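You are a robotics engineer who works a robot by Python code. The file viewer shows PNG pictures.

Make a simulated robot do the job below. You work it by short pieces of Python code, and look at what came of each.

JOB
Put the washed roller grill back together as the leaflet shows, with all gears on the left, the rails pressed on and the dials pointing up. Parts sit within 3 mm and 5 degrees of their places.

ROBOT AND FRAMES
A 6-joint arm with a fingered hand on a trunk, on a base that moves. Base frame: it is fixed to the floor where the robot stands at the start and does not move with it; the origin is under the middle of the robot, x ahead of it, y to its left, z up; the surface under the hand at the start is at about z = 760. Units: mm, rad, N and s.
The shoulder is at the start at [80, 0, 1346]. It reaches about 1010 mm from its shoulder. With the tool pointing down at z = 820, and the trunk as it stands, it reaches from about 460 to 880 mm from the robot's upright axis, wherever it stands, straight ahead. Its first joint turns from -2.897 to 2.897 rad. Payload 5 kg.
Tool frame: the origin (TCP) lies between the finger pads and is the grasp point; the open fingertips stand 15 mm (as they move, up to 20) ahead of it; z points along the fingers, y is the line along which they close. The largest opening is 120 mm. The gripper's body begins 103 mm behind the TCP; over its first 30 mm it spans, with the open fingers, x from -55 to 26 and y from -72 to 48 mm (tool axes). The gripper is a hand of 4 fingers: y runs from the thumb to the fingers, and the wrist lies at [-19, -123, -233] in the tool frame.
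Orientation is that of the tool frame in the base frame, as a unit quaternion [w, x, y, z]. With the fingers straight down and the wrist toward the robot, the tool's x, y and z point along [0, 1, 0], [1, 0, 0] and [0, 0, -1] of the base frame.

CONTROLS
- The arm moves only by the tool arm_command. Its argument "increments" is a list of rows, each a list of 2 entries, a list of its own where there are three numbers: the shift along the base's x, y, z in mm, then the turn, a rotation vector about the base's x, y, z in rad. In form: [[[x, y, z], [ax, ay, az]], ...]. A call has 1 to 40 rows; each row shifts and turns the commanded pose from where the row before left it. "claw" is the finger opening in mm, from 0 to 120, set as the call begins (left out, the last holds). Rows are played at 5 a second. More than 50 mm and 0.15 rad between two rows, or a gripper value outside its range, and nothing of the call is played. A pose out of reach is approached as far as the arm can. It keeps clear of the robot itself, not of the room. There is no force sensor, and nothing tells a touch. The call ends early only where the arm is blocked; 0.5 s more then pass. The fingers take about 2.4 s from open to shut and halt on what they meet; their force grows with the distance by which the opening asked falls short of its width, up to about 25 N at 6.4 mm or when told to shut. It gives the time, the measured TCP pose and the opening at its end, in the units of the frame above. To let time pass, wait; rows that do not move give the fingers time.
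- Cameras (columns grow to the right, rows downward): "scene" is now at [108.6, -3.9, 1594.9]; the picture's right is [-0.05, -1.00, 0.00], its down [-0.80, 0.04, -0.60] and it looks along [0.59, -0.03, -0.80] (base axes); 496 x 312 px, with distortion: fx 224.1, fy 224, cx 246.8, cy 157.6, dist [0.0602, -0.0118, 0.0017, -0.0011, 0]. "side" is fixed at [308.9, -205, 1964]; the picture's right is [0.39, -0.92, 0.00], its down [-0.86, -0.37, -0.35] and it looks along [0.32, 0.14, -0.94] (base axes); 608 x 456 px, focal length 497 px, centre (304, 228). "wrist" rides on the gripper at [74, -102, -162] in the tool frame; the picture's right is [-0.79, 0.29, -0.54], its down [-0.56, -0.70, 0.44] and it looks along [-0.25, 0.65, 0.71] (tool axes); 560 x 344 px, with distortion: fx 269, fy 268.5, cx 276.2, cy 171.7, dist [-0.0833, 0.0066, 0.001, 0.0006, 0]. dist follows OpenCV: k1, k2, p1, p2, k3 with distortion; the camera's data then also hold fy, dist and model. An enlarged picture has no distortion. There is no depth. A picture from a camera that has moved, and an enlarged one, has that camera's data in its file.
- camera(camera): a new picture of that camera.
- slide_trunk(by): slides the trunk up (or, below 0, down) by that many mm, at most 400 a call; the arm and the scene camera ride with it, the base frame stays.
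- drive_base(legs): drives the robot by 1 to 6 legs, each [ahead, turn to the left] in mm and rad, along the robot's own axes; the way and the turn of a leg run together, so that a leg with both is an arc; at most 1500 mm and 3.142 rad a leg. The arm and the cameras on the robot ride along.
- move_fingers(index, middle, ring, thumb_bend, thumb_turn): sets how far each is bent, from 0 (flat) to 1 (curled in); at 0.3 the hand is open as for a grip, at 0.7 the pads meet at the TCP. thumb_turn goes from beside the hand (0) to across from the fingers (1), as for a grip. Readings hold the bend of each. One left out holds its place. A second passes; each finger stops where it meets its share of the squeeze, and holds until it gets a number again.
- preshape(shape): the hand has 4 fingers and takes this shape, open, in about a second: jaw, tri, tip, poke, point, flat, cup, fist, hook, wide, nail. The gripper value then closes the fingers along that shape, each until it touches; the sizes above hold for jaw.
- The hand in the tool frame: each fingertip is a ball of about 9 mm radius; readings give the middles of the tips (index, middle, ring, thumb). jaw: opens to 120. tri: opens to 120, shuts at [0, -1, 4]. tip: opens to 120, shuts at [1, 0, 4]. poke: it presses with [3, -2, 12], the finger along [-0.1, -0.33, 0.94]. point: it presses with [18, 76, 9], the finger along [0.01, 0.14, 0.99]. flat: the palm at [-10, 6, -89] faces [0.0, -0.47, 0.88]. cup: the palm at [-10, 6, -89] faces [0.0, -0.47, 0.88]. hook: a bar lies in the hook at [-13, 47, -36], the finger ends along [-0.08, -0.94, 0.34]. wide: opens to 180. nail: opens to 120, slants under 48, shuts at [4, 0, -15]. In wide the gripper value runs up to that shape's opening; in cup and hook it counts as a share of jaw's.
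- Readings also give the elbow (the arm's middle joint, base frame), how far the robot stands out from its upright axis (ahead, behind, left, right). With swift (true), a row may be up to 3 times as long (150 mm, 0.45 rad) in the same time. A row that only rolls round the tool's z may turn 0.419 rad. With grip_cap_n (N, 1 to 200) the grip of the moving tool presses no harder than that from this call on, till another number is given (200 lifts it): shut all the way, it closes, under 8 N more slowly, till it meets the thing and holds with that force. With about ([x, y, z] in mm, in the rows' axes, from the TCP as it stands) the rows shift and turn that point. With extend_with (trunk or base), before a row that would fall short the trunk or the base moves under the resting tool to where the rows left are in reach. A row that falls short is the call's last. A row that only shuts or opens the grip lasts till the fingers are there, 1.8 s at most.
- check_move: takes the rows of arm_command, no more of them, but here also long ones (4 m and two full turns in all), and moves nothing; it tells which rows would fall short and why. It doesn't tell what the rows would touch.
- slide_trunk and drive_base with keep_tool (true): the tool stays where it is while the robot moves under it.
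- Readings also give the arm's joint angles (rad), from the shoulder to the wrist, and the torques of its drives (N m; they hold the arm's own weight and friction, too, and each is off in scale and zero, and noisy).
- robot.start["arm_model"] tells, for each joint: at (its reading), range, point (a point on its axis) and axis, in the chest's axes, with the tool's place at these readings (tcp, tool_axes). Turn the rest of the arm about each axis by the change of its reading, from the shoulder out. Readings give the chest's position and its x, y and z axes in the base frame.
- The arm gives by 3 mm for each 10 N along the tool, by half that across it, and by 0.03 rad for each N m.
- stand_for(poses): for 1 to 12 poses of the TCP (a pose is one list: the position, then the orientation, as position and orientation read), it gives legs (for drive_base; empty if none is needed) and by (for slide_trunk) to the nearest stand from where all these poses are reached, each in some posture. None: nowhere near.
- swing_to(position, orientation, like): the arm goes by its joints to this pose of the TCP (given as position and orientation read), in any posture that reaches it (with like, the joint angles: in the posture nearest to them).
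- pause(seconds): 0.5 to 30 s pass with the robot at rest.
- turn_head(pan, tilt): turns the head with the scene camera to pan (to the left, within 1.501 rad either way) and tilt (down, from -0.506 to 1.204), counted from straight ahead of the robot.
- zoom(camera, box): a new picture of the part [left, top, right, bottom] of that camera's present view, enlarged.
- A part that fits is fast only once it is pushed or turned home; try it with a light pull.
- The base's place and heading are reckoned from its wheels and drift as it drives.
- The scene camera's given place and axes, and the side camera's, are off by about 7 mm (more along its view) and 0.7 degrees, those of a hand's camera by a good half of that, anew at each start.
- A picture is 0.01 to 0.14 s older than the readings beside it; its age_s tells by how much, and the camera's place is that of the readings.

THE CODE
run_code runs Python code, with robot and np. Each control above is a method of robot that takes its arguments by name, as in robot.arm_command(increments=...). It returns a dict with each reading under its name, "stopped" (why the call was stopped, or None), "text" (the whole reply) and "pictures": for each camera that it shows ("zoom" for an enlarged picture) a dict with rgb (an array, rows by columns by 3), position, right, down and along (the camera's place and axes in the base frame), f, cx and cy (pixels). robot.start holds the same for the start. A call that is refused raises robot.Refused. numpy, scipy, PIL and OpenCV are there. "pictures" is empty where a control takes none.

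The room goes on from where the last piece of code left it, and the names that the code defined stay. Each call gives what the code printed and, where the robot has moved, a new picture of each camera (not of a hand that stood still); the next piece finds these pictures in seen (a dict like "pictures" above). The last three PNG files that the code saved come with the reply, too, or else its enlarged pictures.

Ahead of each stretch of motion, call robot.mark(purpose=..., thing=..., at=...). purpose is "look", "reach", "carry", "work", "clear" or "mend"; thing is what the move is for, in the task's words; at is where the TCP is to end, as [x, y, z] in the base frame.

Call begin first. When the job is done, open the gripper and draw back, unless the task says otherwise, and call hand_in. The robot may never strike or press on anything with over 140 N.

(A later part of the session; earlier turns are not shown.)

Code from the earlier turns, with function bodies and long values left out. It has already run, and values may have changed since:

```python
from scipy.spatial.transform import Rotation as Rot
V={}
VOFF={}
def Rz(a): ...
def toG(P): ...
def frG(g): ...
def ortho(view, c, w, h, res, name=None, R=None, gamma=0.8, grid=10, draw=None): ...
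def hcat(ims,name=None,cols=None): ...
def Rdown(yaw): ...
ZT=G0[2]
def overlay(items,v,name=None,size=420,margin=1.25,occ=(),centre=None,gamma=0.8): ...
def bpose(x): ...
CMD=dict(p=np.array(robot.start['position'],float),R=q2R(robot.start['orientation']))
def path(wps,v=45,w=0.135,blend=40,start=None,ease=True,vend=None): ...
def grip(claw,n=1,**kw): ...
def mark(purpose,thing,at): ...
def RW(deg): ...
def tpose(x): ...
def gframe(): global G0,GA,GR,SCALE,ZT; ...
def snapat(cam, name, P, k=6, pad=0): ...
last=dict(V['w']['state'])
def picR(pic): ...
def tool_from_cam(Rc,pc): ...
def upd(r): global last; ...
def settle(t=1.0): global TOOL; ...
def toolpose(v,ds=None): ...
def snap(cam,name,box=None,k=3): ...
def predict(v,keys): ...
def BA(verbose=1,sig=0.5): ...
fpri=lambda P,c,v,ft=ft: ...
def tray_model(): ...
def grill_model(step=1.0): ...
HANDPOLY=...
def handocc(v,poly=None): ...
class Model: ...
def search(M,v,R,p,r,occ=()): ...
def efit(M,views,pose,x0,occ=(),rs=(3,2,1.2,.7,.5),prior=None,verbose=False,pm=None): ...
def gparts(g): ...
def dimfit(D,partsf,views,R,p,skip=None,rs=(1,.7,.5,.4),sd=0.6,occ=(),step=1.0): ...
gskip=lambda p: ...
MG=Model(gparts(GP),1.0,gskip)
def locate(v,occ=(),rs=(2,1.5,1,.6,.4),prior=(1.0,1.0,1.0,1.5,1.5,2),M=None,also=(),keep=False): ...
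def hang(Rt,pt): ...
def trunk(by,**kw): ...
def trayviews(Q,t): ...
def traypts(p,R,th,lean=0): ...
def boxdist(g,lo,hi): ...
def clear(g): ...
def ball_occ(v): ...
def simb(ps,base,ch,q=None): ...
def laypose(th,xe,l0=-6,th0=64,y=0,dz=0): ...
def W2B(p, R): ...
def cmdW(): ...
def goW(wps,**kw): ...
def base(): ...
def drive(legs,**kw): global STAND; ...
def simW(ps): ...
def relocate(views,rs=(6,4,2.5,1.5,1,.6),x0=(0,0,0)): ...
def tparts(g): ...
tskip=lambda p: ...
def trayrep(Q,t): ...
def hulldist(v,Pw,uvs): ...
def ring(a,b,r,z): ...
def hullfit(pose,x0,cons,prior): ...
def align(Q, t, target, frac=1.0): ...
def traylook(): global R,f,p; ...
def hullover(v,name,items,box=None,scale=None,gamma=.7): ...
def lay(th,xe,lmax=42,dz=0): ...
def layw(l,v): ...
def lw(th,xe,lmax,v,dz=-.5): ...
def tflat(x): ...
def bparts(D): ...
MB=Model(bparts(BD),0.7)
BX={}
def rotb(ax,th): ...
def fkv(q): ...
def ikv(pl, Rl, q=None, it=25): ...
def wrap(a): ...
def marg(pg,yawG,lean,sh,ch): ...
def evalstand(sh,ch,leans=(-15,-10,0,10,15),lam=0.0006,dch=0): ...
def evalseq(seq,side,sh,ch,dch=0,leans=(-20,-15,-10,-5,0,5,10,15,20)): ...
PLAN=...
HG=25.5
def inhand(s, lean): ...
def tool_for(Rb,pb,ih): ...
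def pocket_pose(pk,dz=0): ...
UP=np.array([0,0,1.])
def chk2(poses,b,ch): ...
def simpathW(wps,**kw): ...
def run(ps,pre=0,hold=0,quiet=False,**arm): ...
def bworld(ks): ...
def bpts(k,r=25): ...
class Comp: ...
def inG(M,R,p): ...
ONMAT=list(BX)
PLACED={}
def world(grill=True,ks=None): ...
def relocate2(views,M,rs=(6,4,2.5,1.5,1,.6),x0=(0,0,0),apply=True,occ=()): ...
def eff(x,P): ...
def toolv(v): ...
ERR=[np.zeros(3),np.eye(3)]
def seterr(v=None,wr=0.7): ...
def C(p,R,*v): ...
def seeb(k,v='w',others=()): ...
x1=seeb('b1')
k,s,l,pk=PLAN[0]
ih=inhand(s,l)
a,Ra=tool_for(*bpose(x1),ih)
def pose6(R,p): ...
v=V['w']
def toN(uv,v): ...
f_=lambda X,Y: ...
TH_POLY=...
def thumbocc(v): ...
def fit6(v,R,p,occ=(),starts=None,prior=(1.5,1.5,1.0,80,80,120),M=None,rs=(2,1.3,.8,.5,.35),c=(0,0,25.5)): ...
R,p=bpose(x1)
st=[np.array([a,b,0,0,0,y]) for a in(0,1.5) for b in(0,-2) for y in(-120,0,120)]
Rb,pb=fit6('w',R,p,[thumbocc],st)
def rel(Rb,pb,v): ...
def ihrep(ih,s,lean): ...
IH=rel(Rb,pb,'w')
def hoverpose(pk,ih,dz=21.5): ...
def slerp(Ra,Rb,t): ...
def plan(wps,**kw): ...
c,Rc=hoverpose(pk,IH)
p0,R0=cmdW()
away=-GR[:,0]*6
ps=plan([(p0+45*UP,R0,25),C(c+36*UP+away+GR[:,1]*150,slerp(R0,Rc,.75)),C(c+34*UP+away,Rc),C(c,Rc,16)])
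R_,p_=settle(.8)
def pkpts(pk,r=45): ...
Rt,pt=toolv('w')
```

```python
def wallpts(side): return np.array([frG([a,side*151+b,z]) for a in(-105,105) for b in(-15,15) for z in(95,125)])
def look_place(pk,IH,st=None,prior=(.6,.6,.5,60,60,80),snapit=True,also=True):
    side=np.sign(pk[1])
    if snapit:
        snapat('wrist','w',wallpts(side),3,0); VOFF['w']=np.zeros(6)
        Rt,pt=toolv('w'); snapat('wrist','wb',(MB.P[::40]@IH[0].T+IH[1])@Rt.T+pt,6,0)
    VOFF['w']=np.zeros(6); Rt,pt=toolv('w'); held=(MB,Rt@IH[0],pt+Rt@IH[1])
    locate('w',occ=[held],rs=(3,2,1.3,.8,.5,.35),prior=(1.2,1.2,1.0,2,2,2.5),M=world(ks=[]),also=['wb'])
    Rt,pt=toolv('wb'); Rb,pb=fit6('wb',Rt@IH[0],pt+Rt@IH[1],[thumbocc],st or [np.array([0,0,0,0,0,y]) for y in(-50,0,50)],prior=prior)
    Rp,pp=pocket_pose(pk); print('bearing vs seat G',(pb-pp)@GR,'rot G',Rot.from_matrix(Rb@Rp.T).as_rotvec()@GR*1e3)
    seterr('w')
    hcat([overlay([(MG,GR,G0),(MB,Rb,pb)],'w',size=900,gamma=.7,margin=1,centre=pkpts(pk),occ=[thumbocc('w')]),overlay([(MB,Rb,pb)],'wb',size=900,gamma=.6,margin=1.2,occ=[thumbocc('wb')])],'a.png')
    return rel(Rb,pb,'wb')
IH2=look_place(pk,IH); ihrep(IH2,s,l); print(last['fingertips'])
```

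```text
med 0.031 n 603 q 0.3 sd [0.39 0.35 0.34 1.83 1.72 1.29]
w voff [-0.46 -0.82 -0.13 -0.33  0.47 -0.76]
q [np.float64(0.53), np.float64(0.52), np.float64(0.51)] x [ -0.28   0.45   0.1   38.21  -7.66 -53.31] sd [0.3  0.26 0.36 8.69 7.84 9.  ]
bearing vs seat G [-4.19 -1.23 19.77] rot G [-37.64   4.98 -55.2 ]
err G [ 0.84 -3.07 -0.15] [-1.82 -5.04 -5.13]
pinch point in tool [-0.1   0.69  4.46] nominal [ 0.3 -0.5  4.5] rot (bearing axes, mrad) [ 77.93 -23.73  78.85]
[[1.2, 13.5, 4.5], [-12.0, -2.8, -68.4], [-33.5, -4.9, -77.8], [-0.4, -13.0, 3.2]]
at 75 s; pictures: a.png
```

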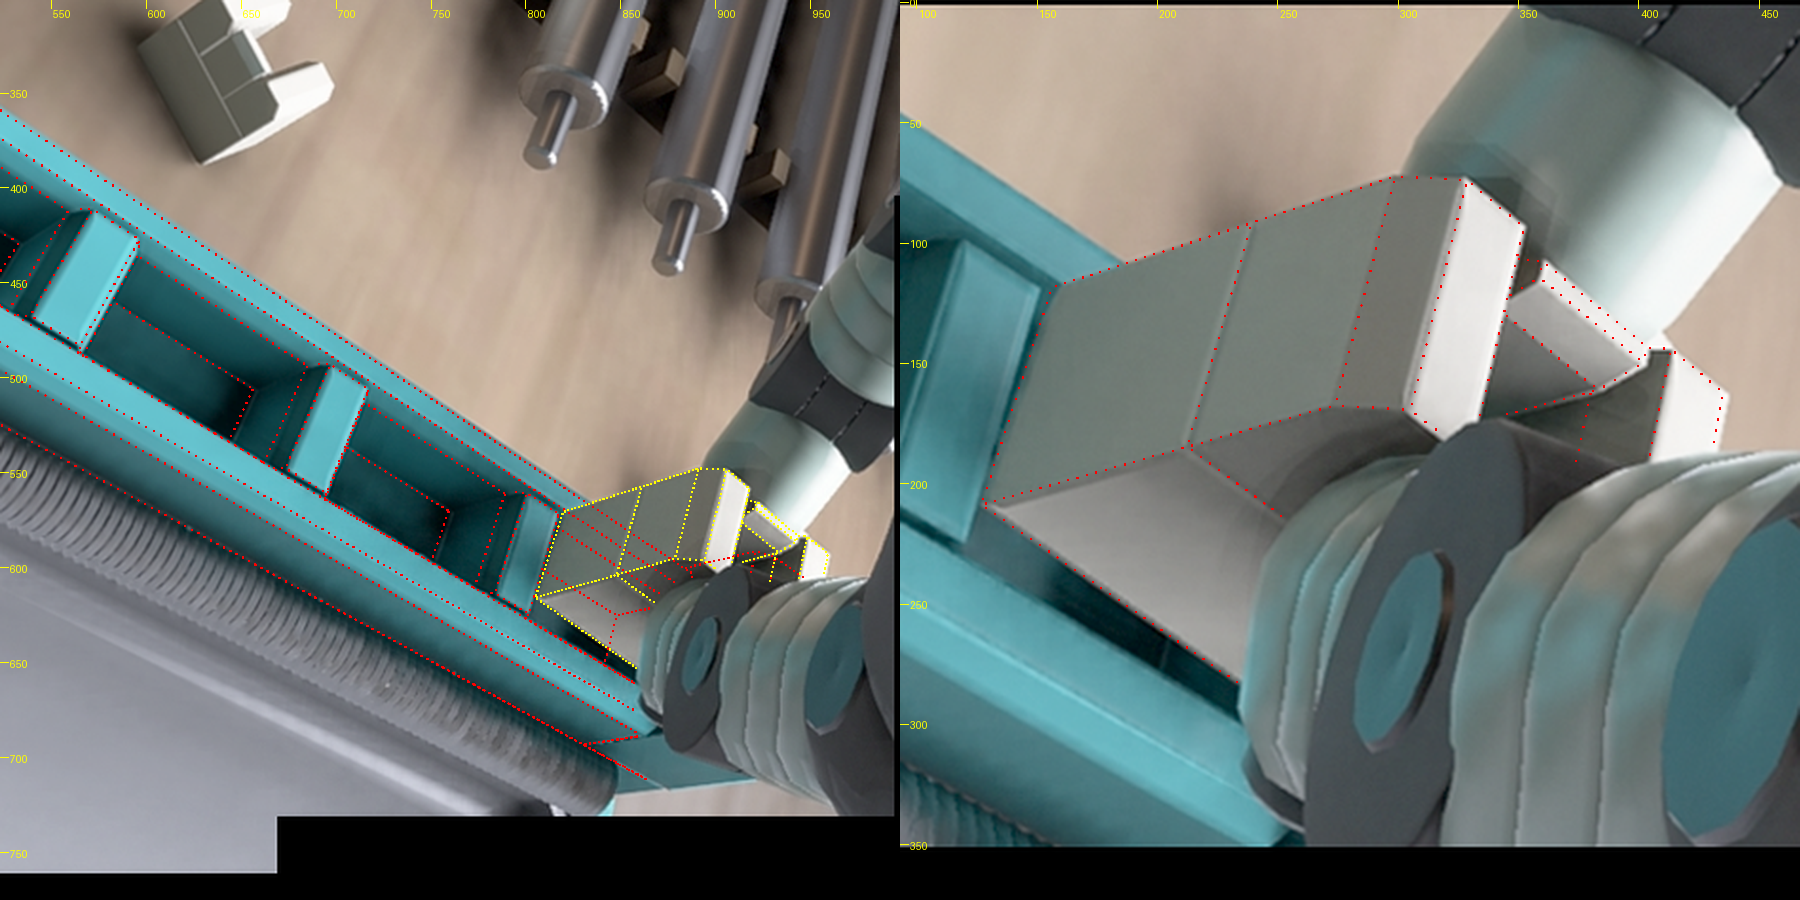

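```python
def insert(pk,ih,dz=0.6,off=(0,0)):
    o=GR@[off[0]-(np.sign(pk[0])*.3 if abs(pk[0])==72 else 0),off[1],0]
    def at(z): R,p=pocket_pose(pk,z); return W2B(*C(*tool_for(R,p+o,ih)))
    p0,R0=CMD['p'],CMD['R']; a=at(19.2); n=int(np.ceil(Rot.from_matrix(a[1]@R0.T).magnitude()/0.06))
    ps=[(p0+(a[0]-p0)*(i+1)/n,slerp(R0,a[1],(i+1)/n)) for i in range(n)]
    ps+=[at(z) for z in(18.3,16.3,13.8,10.5,6.5,3,dz)]
    return run(ps)
tq=np.array(last['joint torques'])
insert(pk,IH2)
print(np.array(last['joint torques'])-tq,last['fingertips'])
R_,p_=settle(.8)
IH3=look_place(pk,IH2); ihrep(IH3,s,l)
```

```text
t 77.4 stop None pos [754.9 154.3 879.7] G [ 71.98 148.04 115.35] err [ 1.71 -1.36  1.22] [ 0.12 -3.24 -7.1 ] w 10.6 chest [114.9, 192.1, 1470.8]
[ 1.03 -0.88  0.05 -1.53 -0.48 -0.3  -0.04] [[1.2, 13.5, 4.5], [-12.0, -2.8, -68.4], [-33.5, -4.9, -77.8], [-0.4, -13.0, 3.2]]
med 0.03 n 397 q 0.22 sd [0.38 0.35 0.41 1.82 1.68 1.49]
w voff [-1.18 -0.91  0.71  0.09  0.34  0.59]
q [np.float64(0.34), np.float64(0.29), np.float64(0.28)] x [ -0.16   0.1    0.05  41.54  36.25 -15.22] sd [ 0.29  0.28  0.36  8.6  10.98 12.4 ]
bearing vs seat G [ 0.13 -0.48  2.16] rot G [-42.3  -36.52 -15.83]
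err G [ 0.19 -2.36  1.32] [-2.02 -3.8  -4.21]
pinch point in tool [-0.28  0.61  4.45] nominal [ 0.3 -0.5  4.5] rot (bearing axes, mrad) [118.17  14.72  65.54]
at 77 s; pictures: scene, wrist, side, a.png
```

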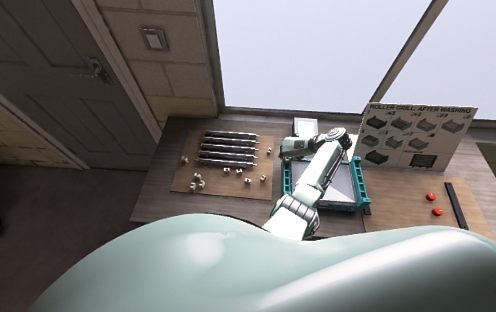

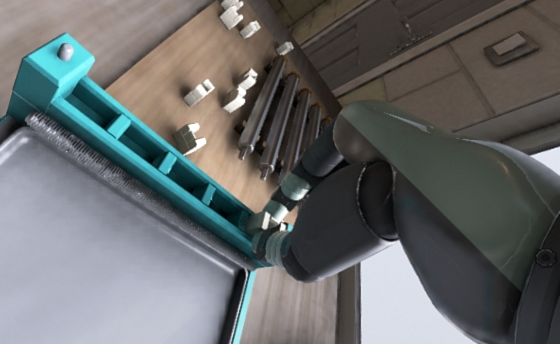

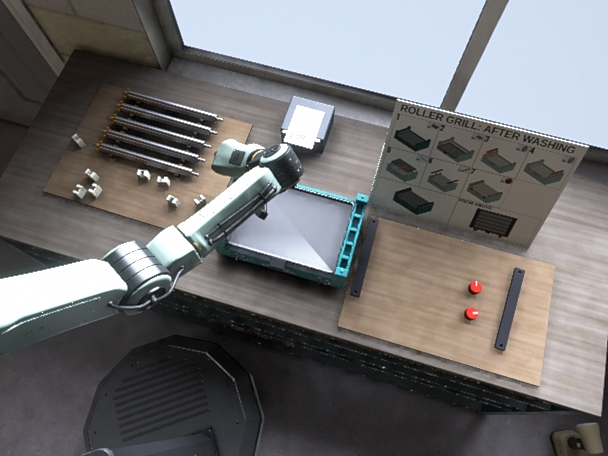

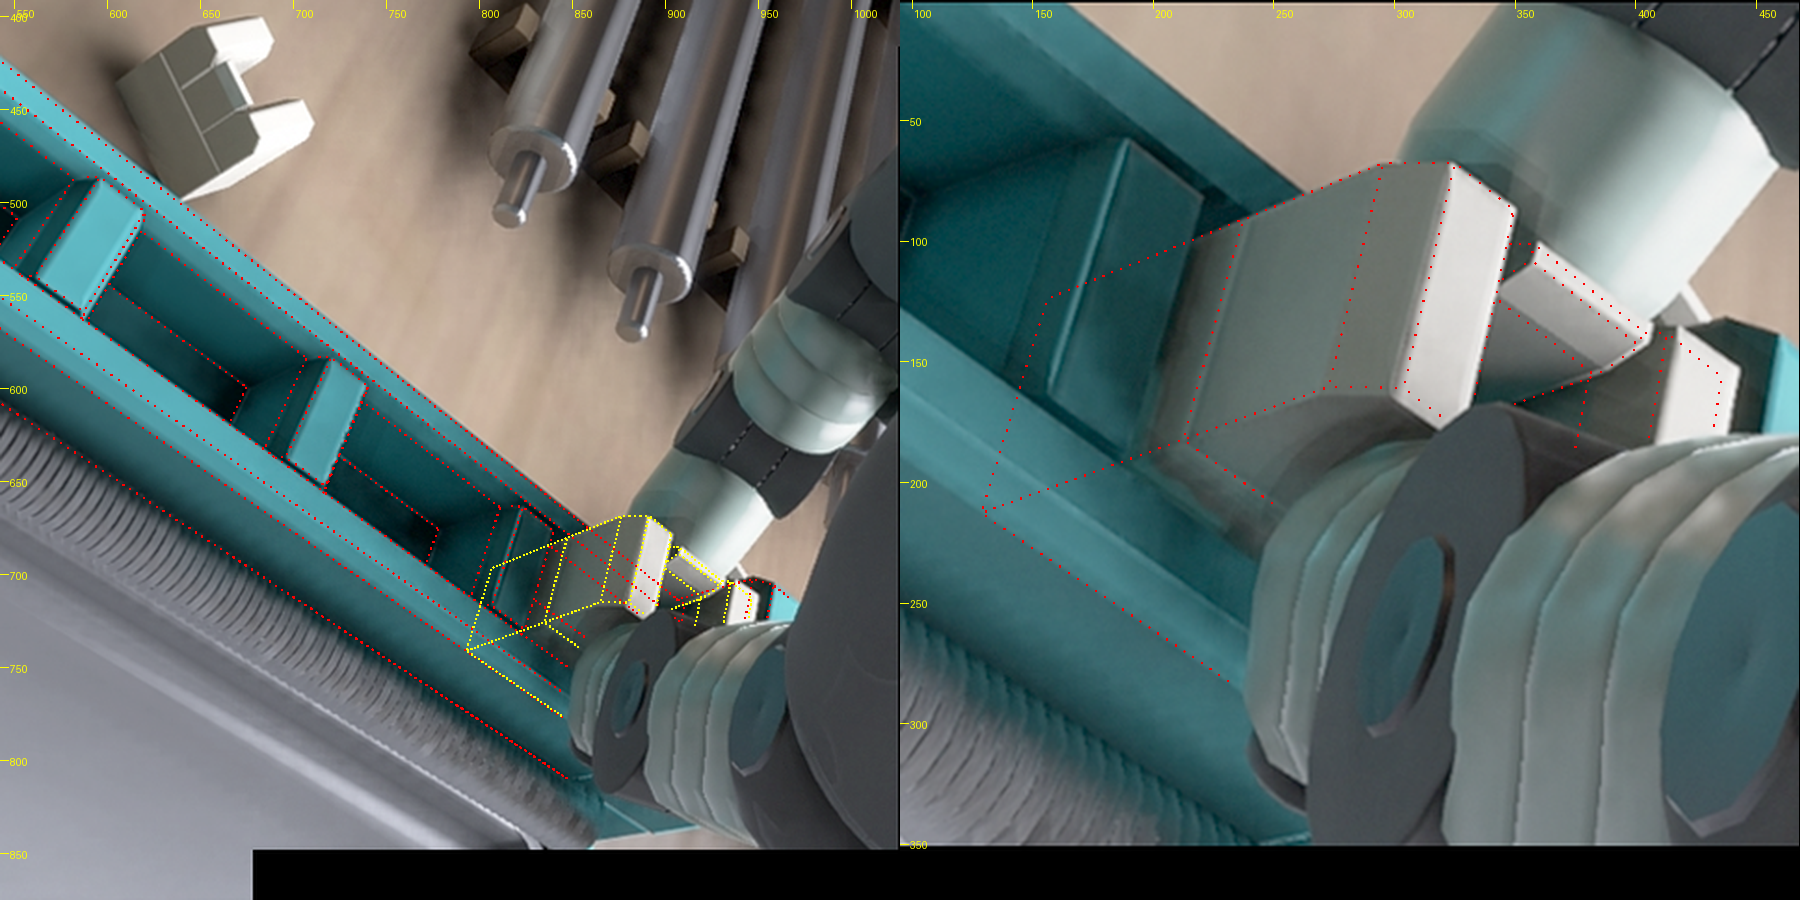

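```python
Rt,pt=toolv('w')
HP=np.array([[x,y,z] for x in(-60,60) for y in(-150,70) for z in(-240,20)])@Rt.T+pt
snapat('scene','s',HP,6,0); VOFF['s']=np.zeros(6)
snap('wrist','w2',None,1.5); VOFF['w2']=VOFF['w']
# plane x=0 of the tool: picture up = -z, left = y
Rp=np.stack([-Rt[:,2],Rt[:,1],np.cross(-Rt[:,2],Rt[:,1])],1)
a=ortho('s',pt+Rt@[0,-30,-90],260,260,3.4,None,R=Rp,gamma=.6); b=ortho('w2',pt+Rt@[0,-30,-90],260,260,3.4,None,R=Rp,gamma=.5)
hcat([a,b],'a.png')
```

```text
at 77 s; pictures: a.png
```

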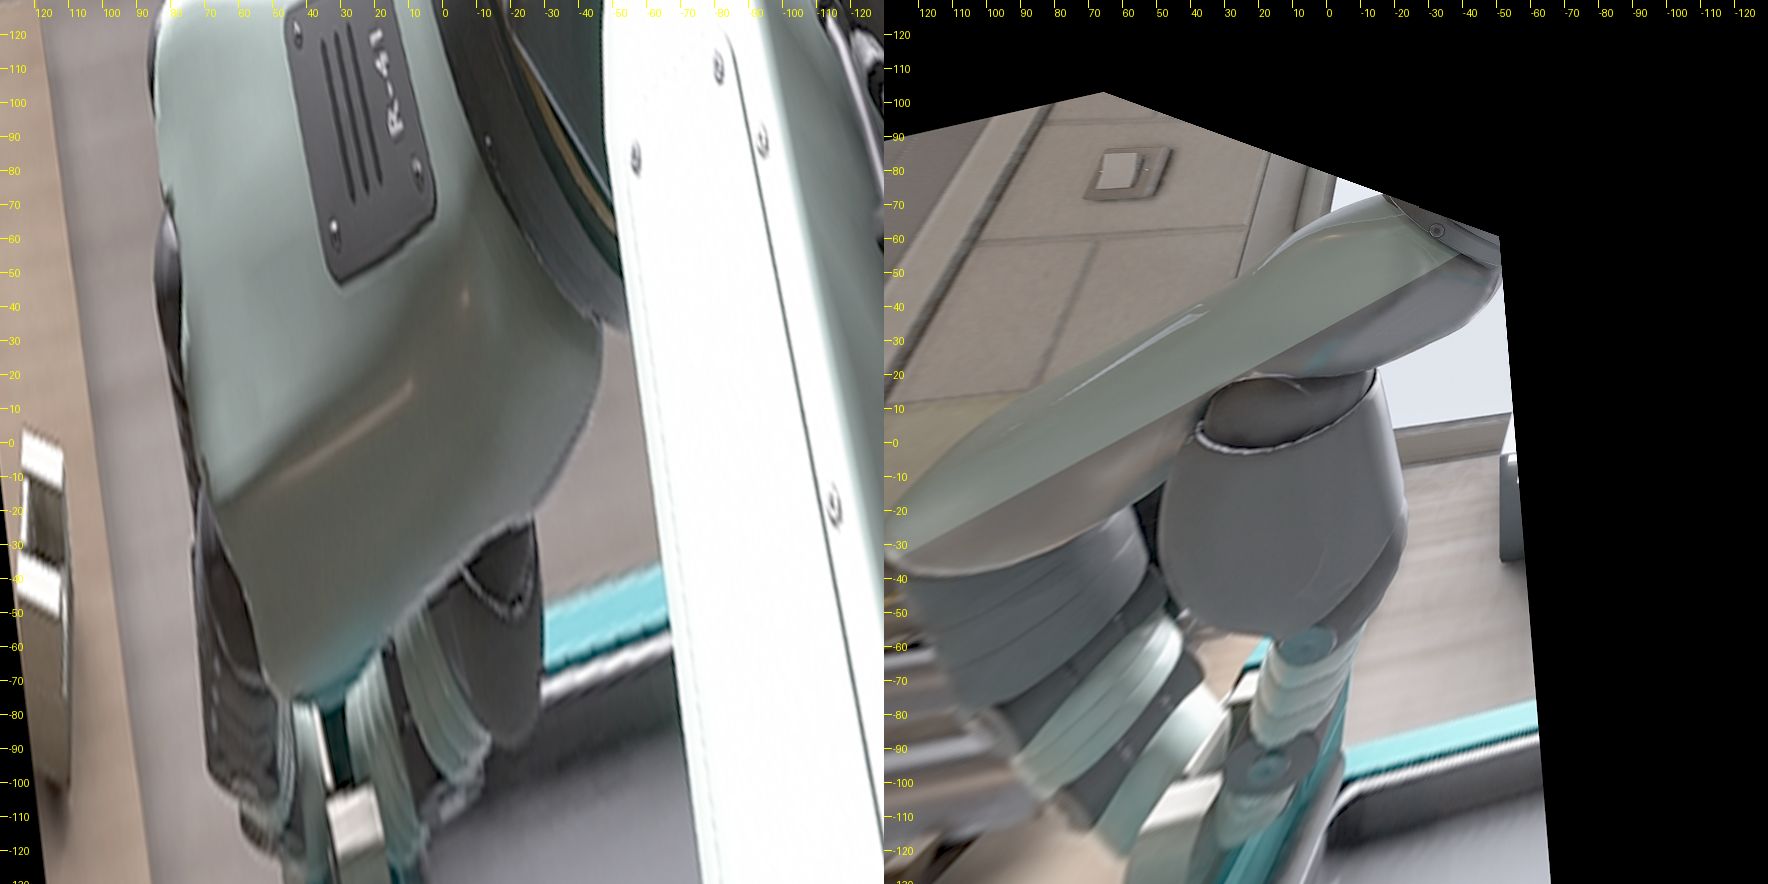

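```python
DN={-1:np.array([.07,1,.065]),1:np.array([.06,1,.05])}; PC={-1:np.array([.2,.6,4.3]),1:np.array([.6,-.3,4.1])}
def inhand(s,lean):
    d=DN[s]/np.linalg.norm(DN[s]); ax=np.cross(d,[0,1,0]); Rcor=Rot.from_rotvec(ax/np.linalg.norm(ax)*np.arccos(d[1])).as_matrix()
    Rt=Rdown(np.pi/2*s)@Rot.from_rotvec([0,np.radians(lean),0]).as_matrix()@Rcor; pt=np.array([0,0,HG])-Rt@PC[s]
    return Rt.T,-Rt.T@pt
ihrep(IH2,-1,-15)
def mg(poses):
    b=base(); B=Rz(b[2]); ps=[W2B(p,R) for p,R in poses]
    return ikv(np.array([B.T@(p-[b[0],b[1],last['chest position'][2]]) for p,R in ps]),np.array([B.T@R for p,R in ps]))[0].round(2)
def margins(k,s,l,pk):
    ih=inhand(s,l); a,Ra=tool_for(*bpose(BX[k]),ih); c,Rc=tool_for(*pocket_pose(pk),ih)
    return mg([(a+45*UP,Ra),(a,Ra),(c+55*UP,Rc),(c,Rc)])
for k_,s_,l_,pk_ in PLAN[1:]: print(k_,l_,[(l_+d,margins(k_,s_,l_+d,pk_).tolist()) for d in(-5,0,5)])
```

```text
pinch point in tool [-0.1   0.69  4.46] nominal [0.2 0.6 4.3] rot (bearing axes, mrad) [ -3.29 -22.49  29.14]
b10 -20 [(-25, [0.59, 0.34, 0.25, 0.35]), (-20, [0.5, 0.21, 0.21, 0.32]), (-15, [0.38, -0.2, 0.17, 0.29])]
b7 5 [(0, [0.26, 0.26, 0.18, 0.3]), (5, [0.27, 0.28, 0.24, 0.35]), (10, [0.28, 0.29, 0.3, 0.36])]
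b2 10 [(5, [0.59, 0.35, 0.21, 0.32]), (10, [0.67, 0.47, 0.28, 0.28]), (15, [0.62, 0.55, 0.25, 0.23])]
b3 5 [(0, [0.38, 0.39, 0.14, 0.26]), (5, [0.34, 0.35, 0.2, 0.24]), (10, [0.3, 0.31, 0.21, 0.19])]
b5 20 [(15, [0.08, 0.23, 0.76, 0.59]), (20, [0.11, 0.24, 0.71, 0.66]), (25, [0.13, 0.21, 0.67, 0.68])]
b4 20 [(15, [0.1, 0.24, 0.67, 0.67]), (20, [0.13, 0.26, 0.63, 0.63]), (25, [0.15, 0.23, 0.59, 0.59])]
b9 15 [(10, [0.09, 0.23, 0.63, 0.63]), (15, [0.11, 0.24, 0.59, 0.59]), (20, [0.14, 0.27, 0.55, 0.55])]
b6 0 [(-5, [0.27, 0.28, 0.56, 0.68]), (0, [0.27, 0.28, 0.6, 0.64]), (5, [0.27, 0.27, 0.6, 0.59])]
b8 -15 [(-20, [0.2, 0.21, 0.44, 0.56]), (-15, [0.17, 0.18, 0.47, 0.59]), (-10, [0.16, 0.16, 0.5, 0.62])]
at 77 s; pictures: none, as the robot has not moved
```

```python
ERR[0]=GR@np.array([.8,-2.8,.8])
PLACED[pk]=pocket_pose(pk)
k,s,l,pk=PLAN[1]; ih=inhand(s,l); a,Ra=tool_for(*bpose(BX[k]),ih); p0,R0=cmdW()
ps=plan([(p0+36*UP,R0,22),C(a+115*UP+GR@[-15,-12,0],slerp(R0,Ra,.8),40),C(a+38*UP,Ra,30)])
print(np.array([toG(p) for p,R in ps]).round(0).tolist())
mark('reach','bearing',a)
run(ps,pre=2,claw=28)
def look_pick(k):
    settle(.8); snapat('wrist','w',bpts(k,18),5,0); x=seeb(k); seterr('w')
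    overlay([(MB,*bpose(x))],'w','a.png',size=600,gamma=.6,margin=1.6); return x
xk=look_pick(k)
snapat('side','d',wallpts(1),6,3); snapat('scene','s',wallpts(1),6,3)
hcat([overlay([(MB,*pp) for pp in PLACED.values()],v,size=600,margin=2,occ=[(MG,GR,G0)]) for v in 'ds'],'b.png')
```

```text
8 rows, least margin 0.31 at 1
[[70.0, 150.0, 124.0], [73.0, 152.0, 145.0], [98.0, 172.0, 149.0], [126.0, 195.0, 148.0], [147.0, 212.0, 133.0], [155.0, 219.0, 107.0], [160.0, 223.0, 81.0], [162.0, 225.0, 71.0]]
t 80.9 stop None pos [837.  236.2 836. ] G [162.26 220.83  71.65] err [ 0.71 -3.67  0.9 ] [-5.74 -2.88 -3.95] w 30.0 chest [114.8, 191.9, 1470.8]
b10 q 0.47 shift G [1.79 0.97 0.  ] -0.3
err G [-0.34 -2.98  0.15] [-3.35 -2.   -2.2 ]
at 81 s; pictures: scene, wrist, side, a.png, b.png
```

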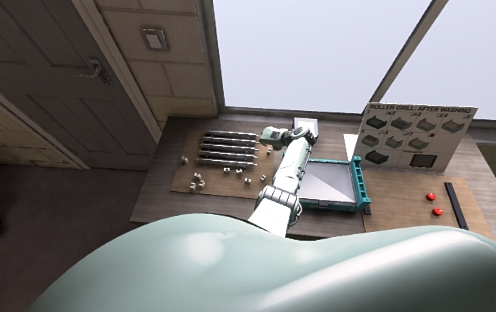

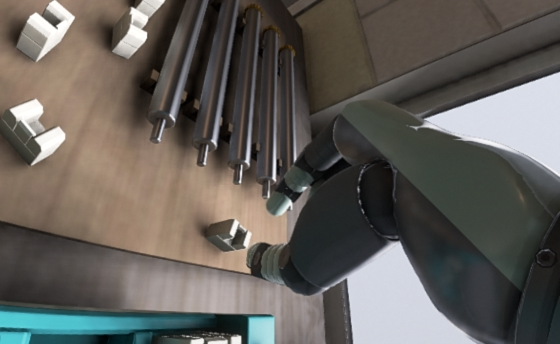

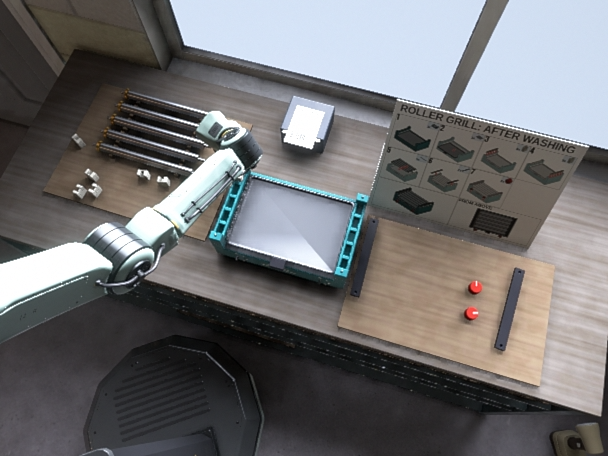

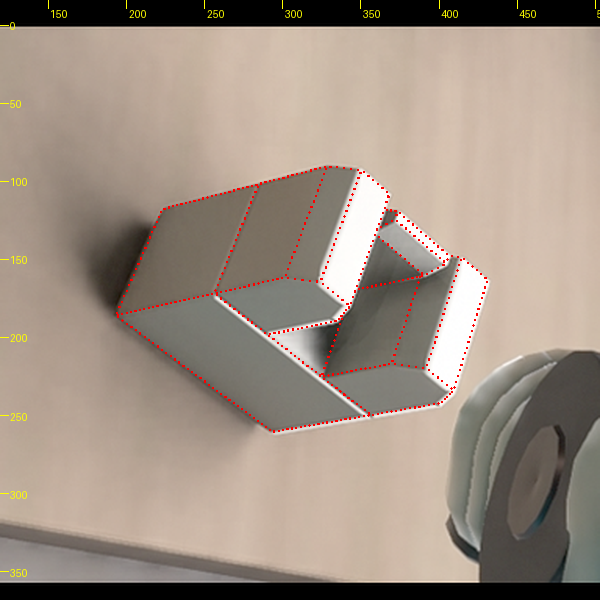

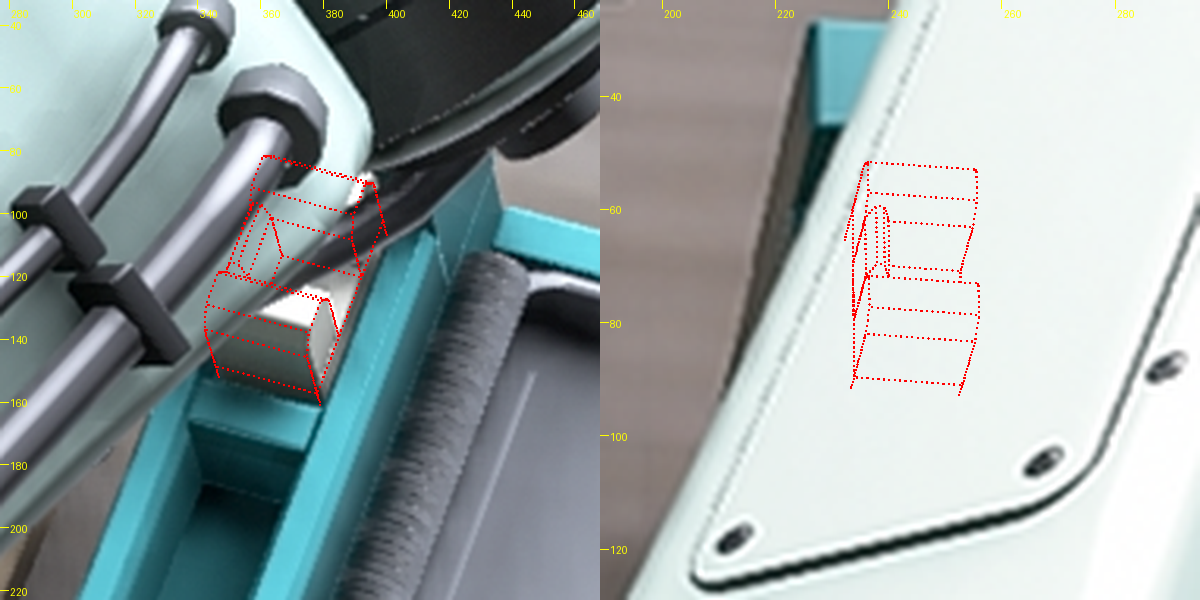

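```python
def pick(xk,ih,claw=None,off=(0,0,0)):
    a,Ra=tool_for(*bpose(xk),ih); a=a+GR@np.array(off,float)
    kw={} if claw is None else dict(claw=claw)
    p0,R0=cmdW(); h=(p0+ERR[0]-a)[2]
    ps=[W2B(*C(a+z*UP,Ra)) for z in(h-7,h*.5,h*.22,h*.06,0)]
    run(ps,quiet=True,**kw); grip(0,1,grip_cap_n=10)
    return a,Ra
a,Ra=pick(xk,ih)
c,Rc=hoverpose(pk,ih); p0,R0=cmdW()
ps=plan([(p0+40*UP,R0,25),C(a+135*UP+GR@[-25,-10,0],slerp(R0,Rc,.5)),C(c+32*UP,Rc),C(c,Rc,16)])
print(np.array([toG(p) for p,R in ps]).round(0).tolist())
mark('carry','bearing',tool_for(*pocket_pose(pk),ih)[0]); ONMAT.remove(k)
if 8<last['width']<13:
    run(ps); settle(.8); IH2=look_place(pk,ih); ihrep(IH2,s,l); print(last['fingertips'])
```

```text
t 84.2 stop None pos [840.  238.2 799.4] G [165.45 222.5   35.05] err [ 0.92 -3.13  1.65] [-5.38 -1.57 -4.98] w 10.6 chest [114.9, 191.9, 1470.8]
[[2.8, 12.6, 5.7], [-10.9, -3.7, -63.8], [-33.2, -8.5, -71.5], [0.2, -15.1, 2.8]] [0.68, 0.98, 0.99, 0.66, 1.0]
9 rows, least margin 0.23 at 6
[[165.0, 226.0, 46.0], [164.0, 225.0, 74.0], [154.0, 221.0, 116.0], [137.0, 213.0, 156.0], [101.0, 191.0, 168.0], [64.0, 167.0, 167.0], [36.0, 150.0, 157.0], [36.0, 150.0, 141.0], [36.0, 150.0, 135.0]]
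t 86.3 stop None pos [722.  149.6 901.1] G [ 38.77 146.84 136.75] err [ 3.04 -2.45  2.15] [  5.75  -2.41 -10.35] w 10.2 chest [114.0, 192.1, 1471.4]
med 0.029 n 419 q 0.27 sd [0.38 0.36 0.4  1.81 1.71 1.55]
w voff [-1.97 -0.81  0.26 -0.26  0.73  0.54]
q [np.float64(0.42), np.float64(0.4), np.float64(0.39)] x [  0.08   0.93  -0.45  19.58 -13.5  119.25] sd [ 0.3   0.31  0.34  7.78  9.95 10.02]
bearing vs seat G [ 0.96 -0.9  22.25] rot G [-13.36  12.34 112.3 ]
err G [ 0.99 -2.62  1.35] [ 3.88 -2.24 -8.52]
pinch point in tool [ 0.36 -0.36  4.64] nominal [0.2 0.6 4.3] rot (bearing axes, mrad) [ 19.58 -13.5  119.25]
[[2.8, 11.4, 4.9], [-10.7, -2.8, -68.4], [-32.9, -4.8, -78.5], [0.2, -15.1, 2.8]]
at 86 s; pictures: scene, wrist, side, a.png
```

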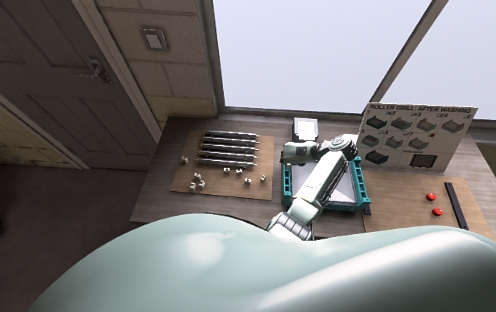

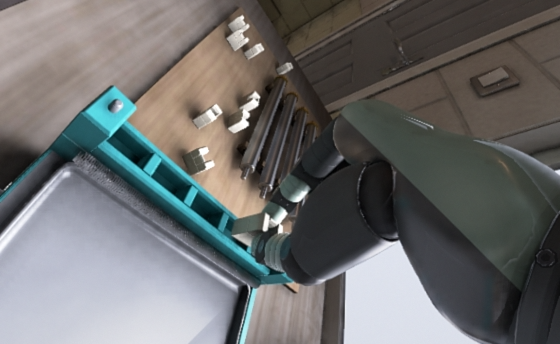

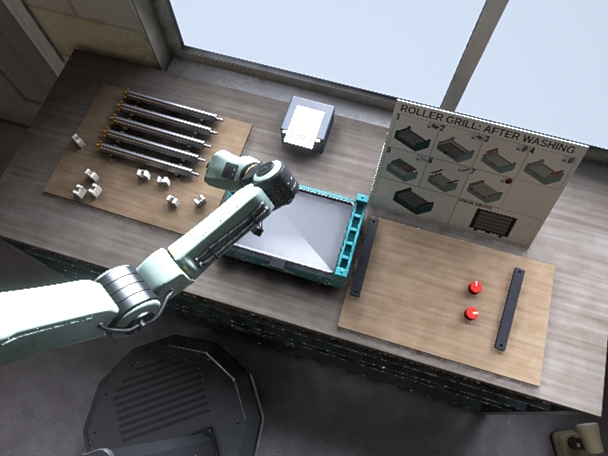

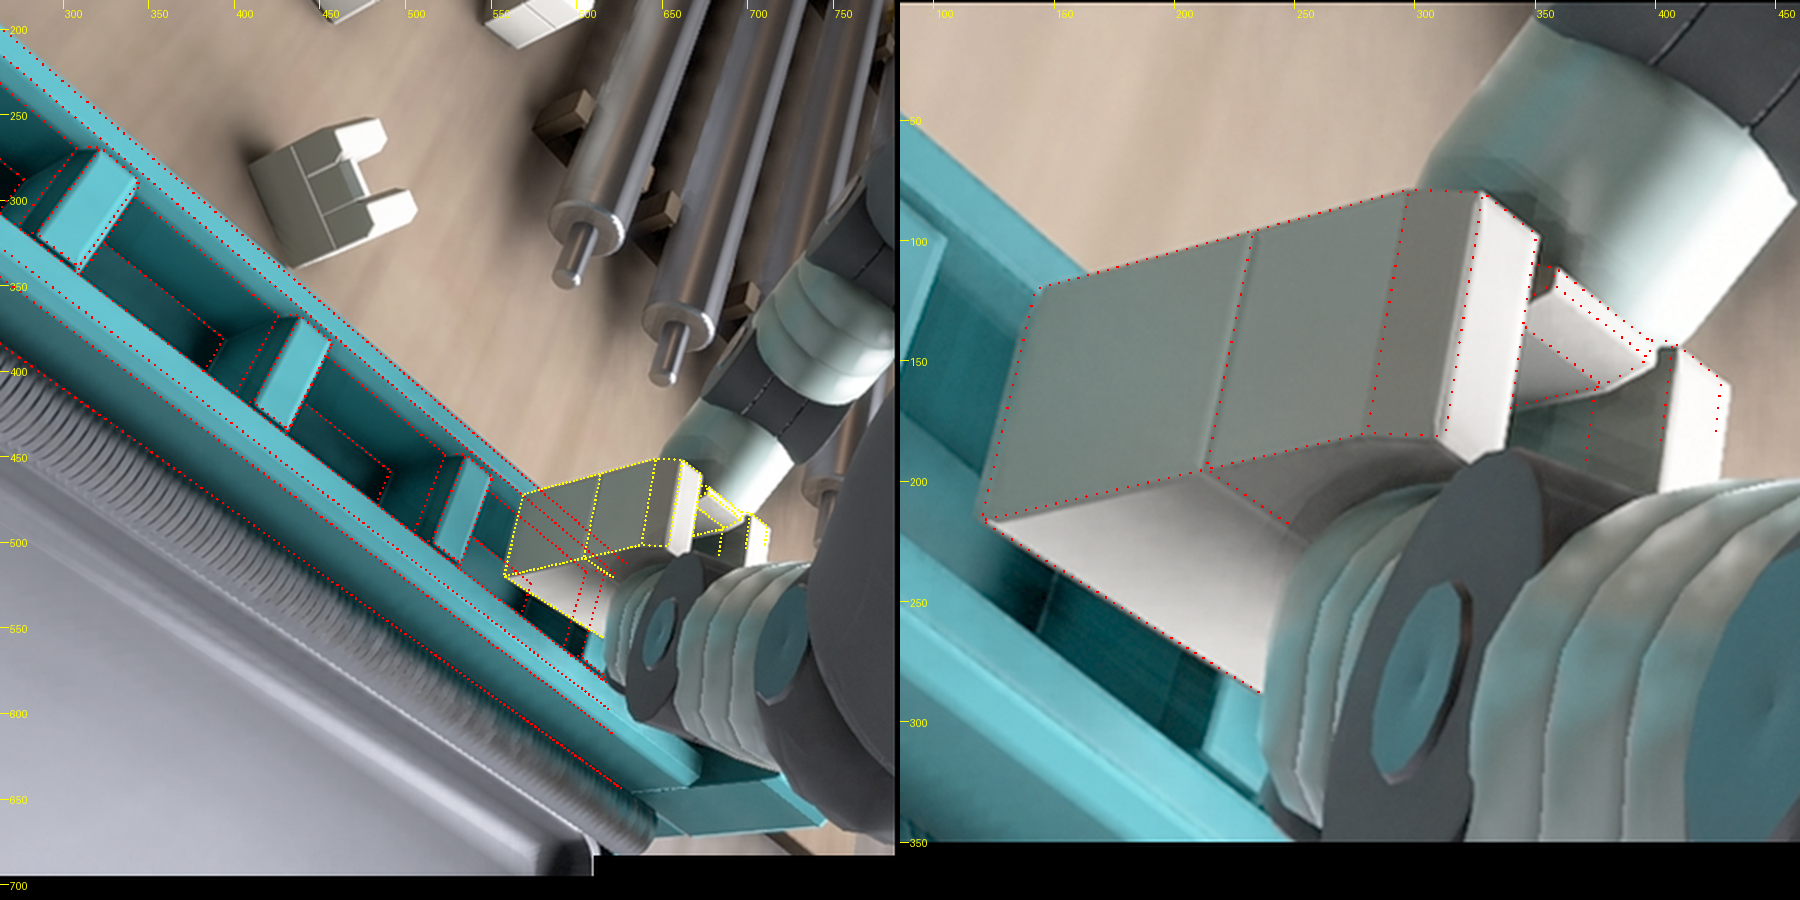

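```python
insert(pk,IH2,dz=0.2)
settle(.5)
def look_in(pk,IH):
    snapat('wrist','w',wallpts(np.sign(pk[1])),3,0); VOFF['w']=np.zeros(6)
    Rt,pt=toolv('w'); held=(MB,Rt@IH[0],pt+Rt@IH[1])
    locate('w',occ=[held],rs=(3,2,1.3,.8,.5,.35),prior=(1.2,1.2,1.0,2,2,2.5),M=world(ks=[]))
    Rt,pt=toolv('w'); Rb,pb=fit6('w',Rt@IH[0],pt+Rt@IH[1],[thumbocc,(MG,GR,G0)],[np.array([0,0,0,0,0,y]) for y in(-50,0,50)],prior=(.6,.6,.8,60,60,80))
    Rp,pp=pocket_pose(pk); print('bearing vs seat G',(pb-pp)@GR,'rot G',Rot.from_matrix(Rb@Rp.T).as_rotvec()@GR*1e3); seterr('w')
    overlay([(MB,Rb,pb)],'w','a.png',size=700,gamma=.6,margin=2.2,occ=[thumbocc('w'),(MG,GR,G0)])
    return (pb-pp)@GR
look_in(pk,IH2)
```

```text
t 88.5 stop None pos [720.7 150.6 878.3] G [ 37.58 147.97 113.95] err [ 3.1  -1.94  1.42] [ 2.91 -8.46 -3.87] w 10.2 chest [113.7, 192.3, 1471.4]
med 0.023 n 367 q 0.26 sd [0.32 0.35 0.4  1.87 1.69 1.65]
w voff [-1.04 -2.37 -0.79 -1.27  0.31 -0.01]
q [np.float64(0.33), np.float64(0.29), np.float64(0.28)] x [-0.2  -0.36  0.86 -2.9  57.34  5.86] sd [ 0.4   0.3   0.37 17.34 14.4  10.96]
bearing vs seat G [1.42 0.61 1.54] rot G [  2.48 -62.56  10.43]
err G [ 0.59 -2.45  1.77] [ 2.19 -6.8  -1.41]
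at 89 s; pictures: scene, wrist, side, a.png
```

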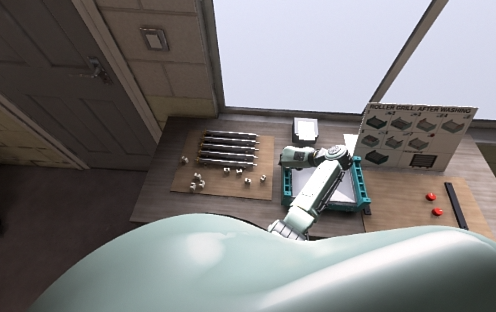

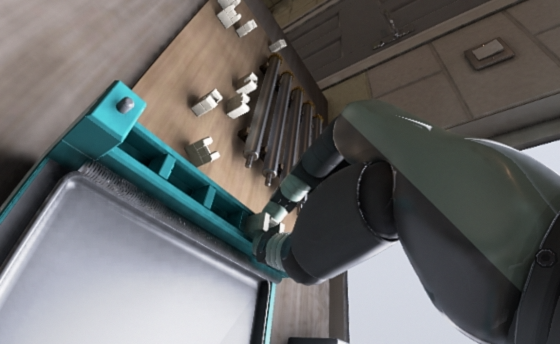

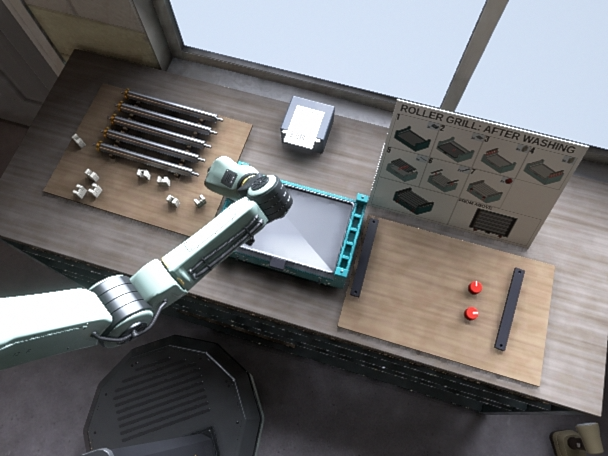

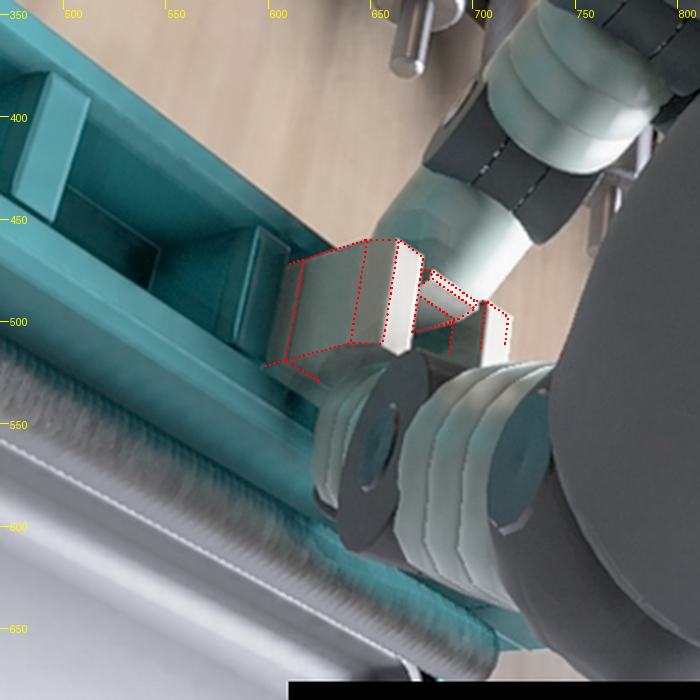

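```python
def next_pick(i,claw=27,via=None,h=38,lift=36,done=None):
    global k,s,l,pk,ih,xk
    PLACED[pk]=pocket_pose(pk); ERR[0]=GR@np.array([.6,-2.8,.9])
    k,s,l,pk=PLAN[i]; ih=inhand(s,l); a,Ra=tool_for(*bpose(BX[k]),ih); p0,R0=cmdW()
    g0,g1=toG(p0),toG(a); t=(205-g0[1])/(g1[1]-g0[1]); mid=p0+(a-p0)*t; mid[2]=ZT+150
    wps=[(p0+lift*UP,R0,22)]+(via(p0,R0,a,Ra) if via else [(mid,slerp(R0,Ra,t))])+[C(a+h*UP,Ra,40)]
    ps=plan(wps); print(np.array([toG(p) for p,R in ps]).round(0).astype(int).tolist())
    m=simW(ps)[0].min()
    if m<0.06: print('not run'); return
    mark('reach','bearing',a); run(ps,pre=2,claw=claw); xk=look_pick(k); print(last['fingertips'])
def check_placed(side):
    snapat('side','d',wallpts(side),6,3); snapat('scene','s',wallpts(side),6,3)
    it=[(MB,*pp) for q,pp in PLACED.items() if q[1]*side>0]
    VOFF['s']=np.zeros(6); locate('s',M=world(ks=[]))
    hcat([overlay(it,v,size=800,margin=1,centre=wallpts(side),occ=[(MG,GR,G0)]) for v in 'ds'],'b.png')
next_pick(2,claw=23); check_placed(1)
```

```text
12 rows, least margin 0.33 at 1
[[35, 150, 123], [35, 156, 146], [35, 178, 149], [35, 199, 148], [35, 221, 140], [35, 243, 129], [35, 264, 119], [35, 286, 108], [35, 308, 97], [36, 330, 86], [36, 352, 75], [36, 360, 71]]
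t 92.6 stop None pos [697.8 360.1 835.8] G [ 36.9  358.72  71.45] err [ 1.38 -1.54  0.81] [ -1.02   2.98 -10.94] w 23.0 chest [113.7, 191.9, 1471.4]
b7 q 0.71 shift G [2.75 0.03 0.  ] 0.8
err G [ 1.93 -0.71  0.56] [-2.97  2.18 -7.08]
[[0.8, 20.9, 5.3], [-11.9, -5.9, -55.9], [-33.2, -9.1, -66.7], [-0.1, -21.6, 4.3]]
med 0.063 n 773 q 0.18 sd [0.82 0.82 0.93 1.   0.85 1.17]
s voff [-0.02 -0.01  0.02  0.05 -0.13 -0.7 ]
at 93 s; pictures: scene, wrist, side, a.png, b.png
```

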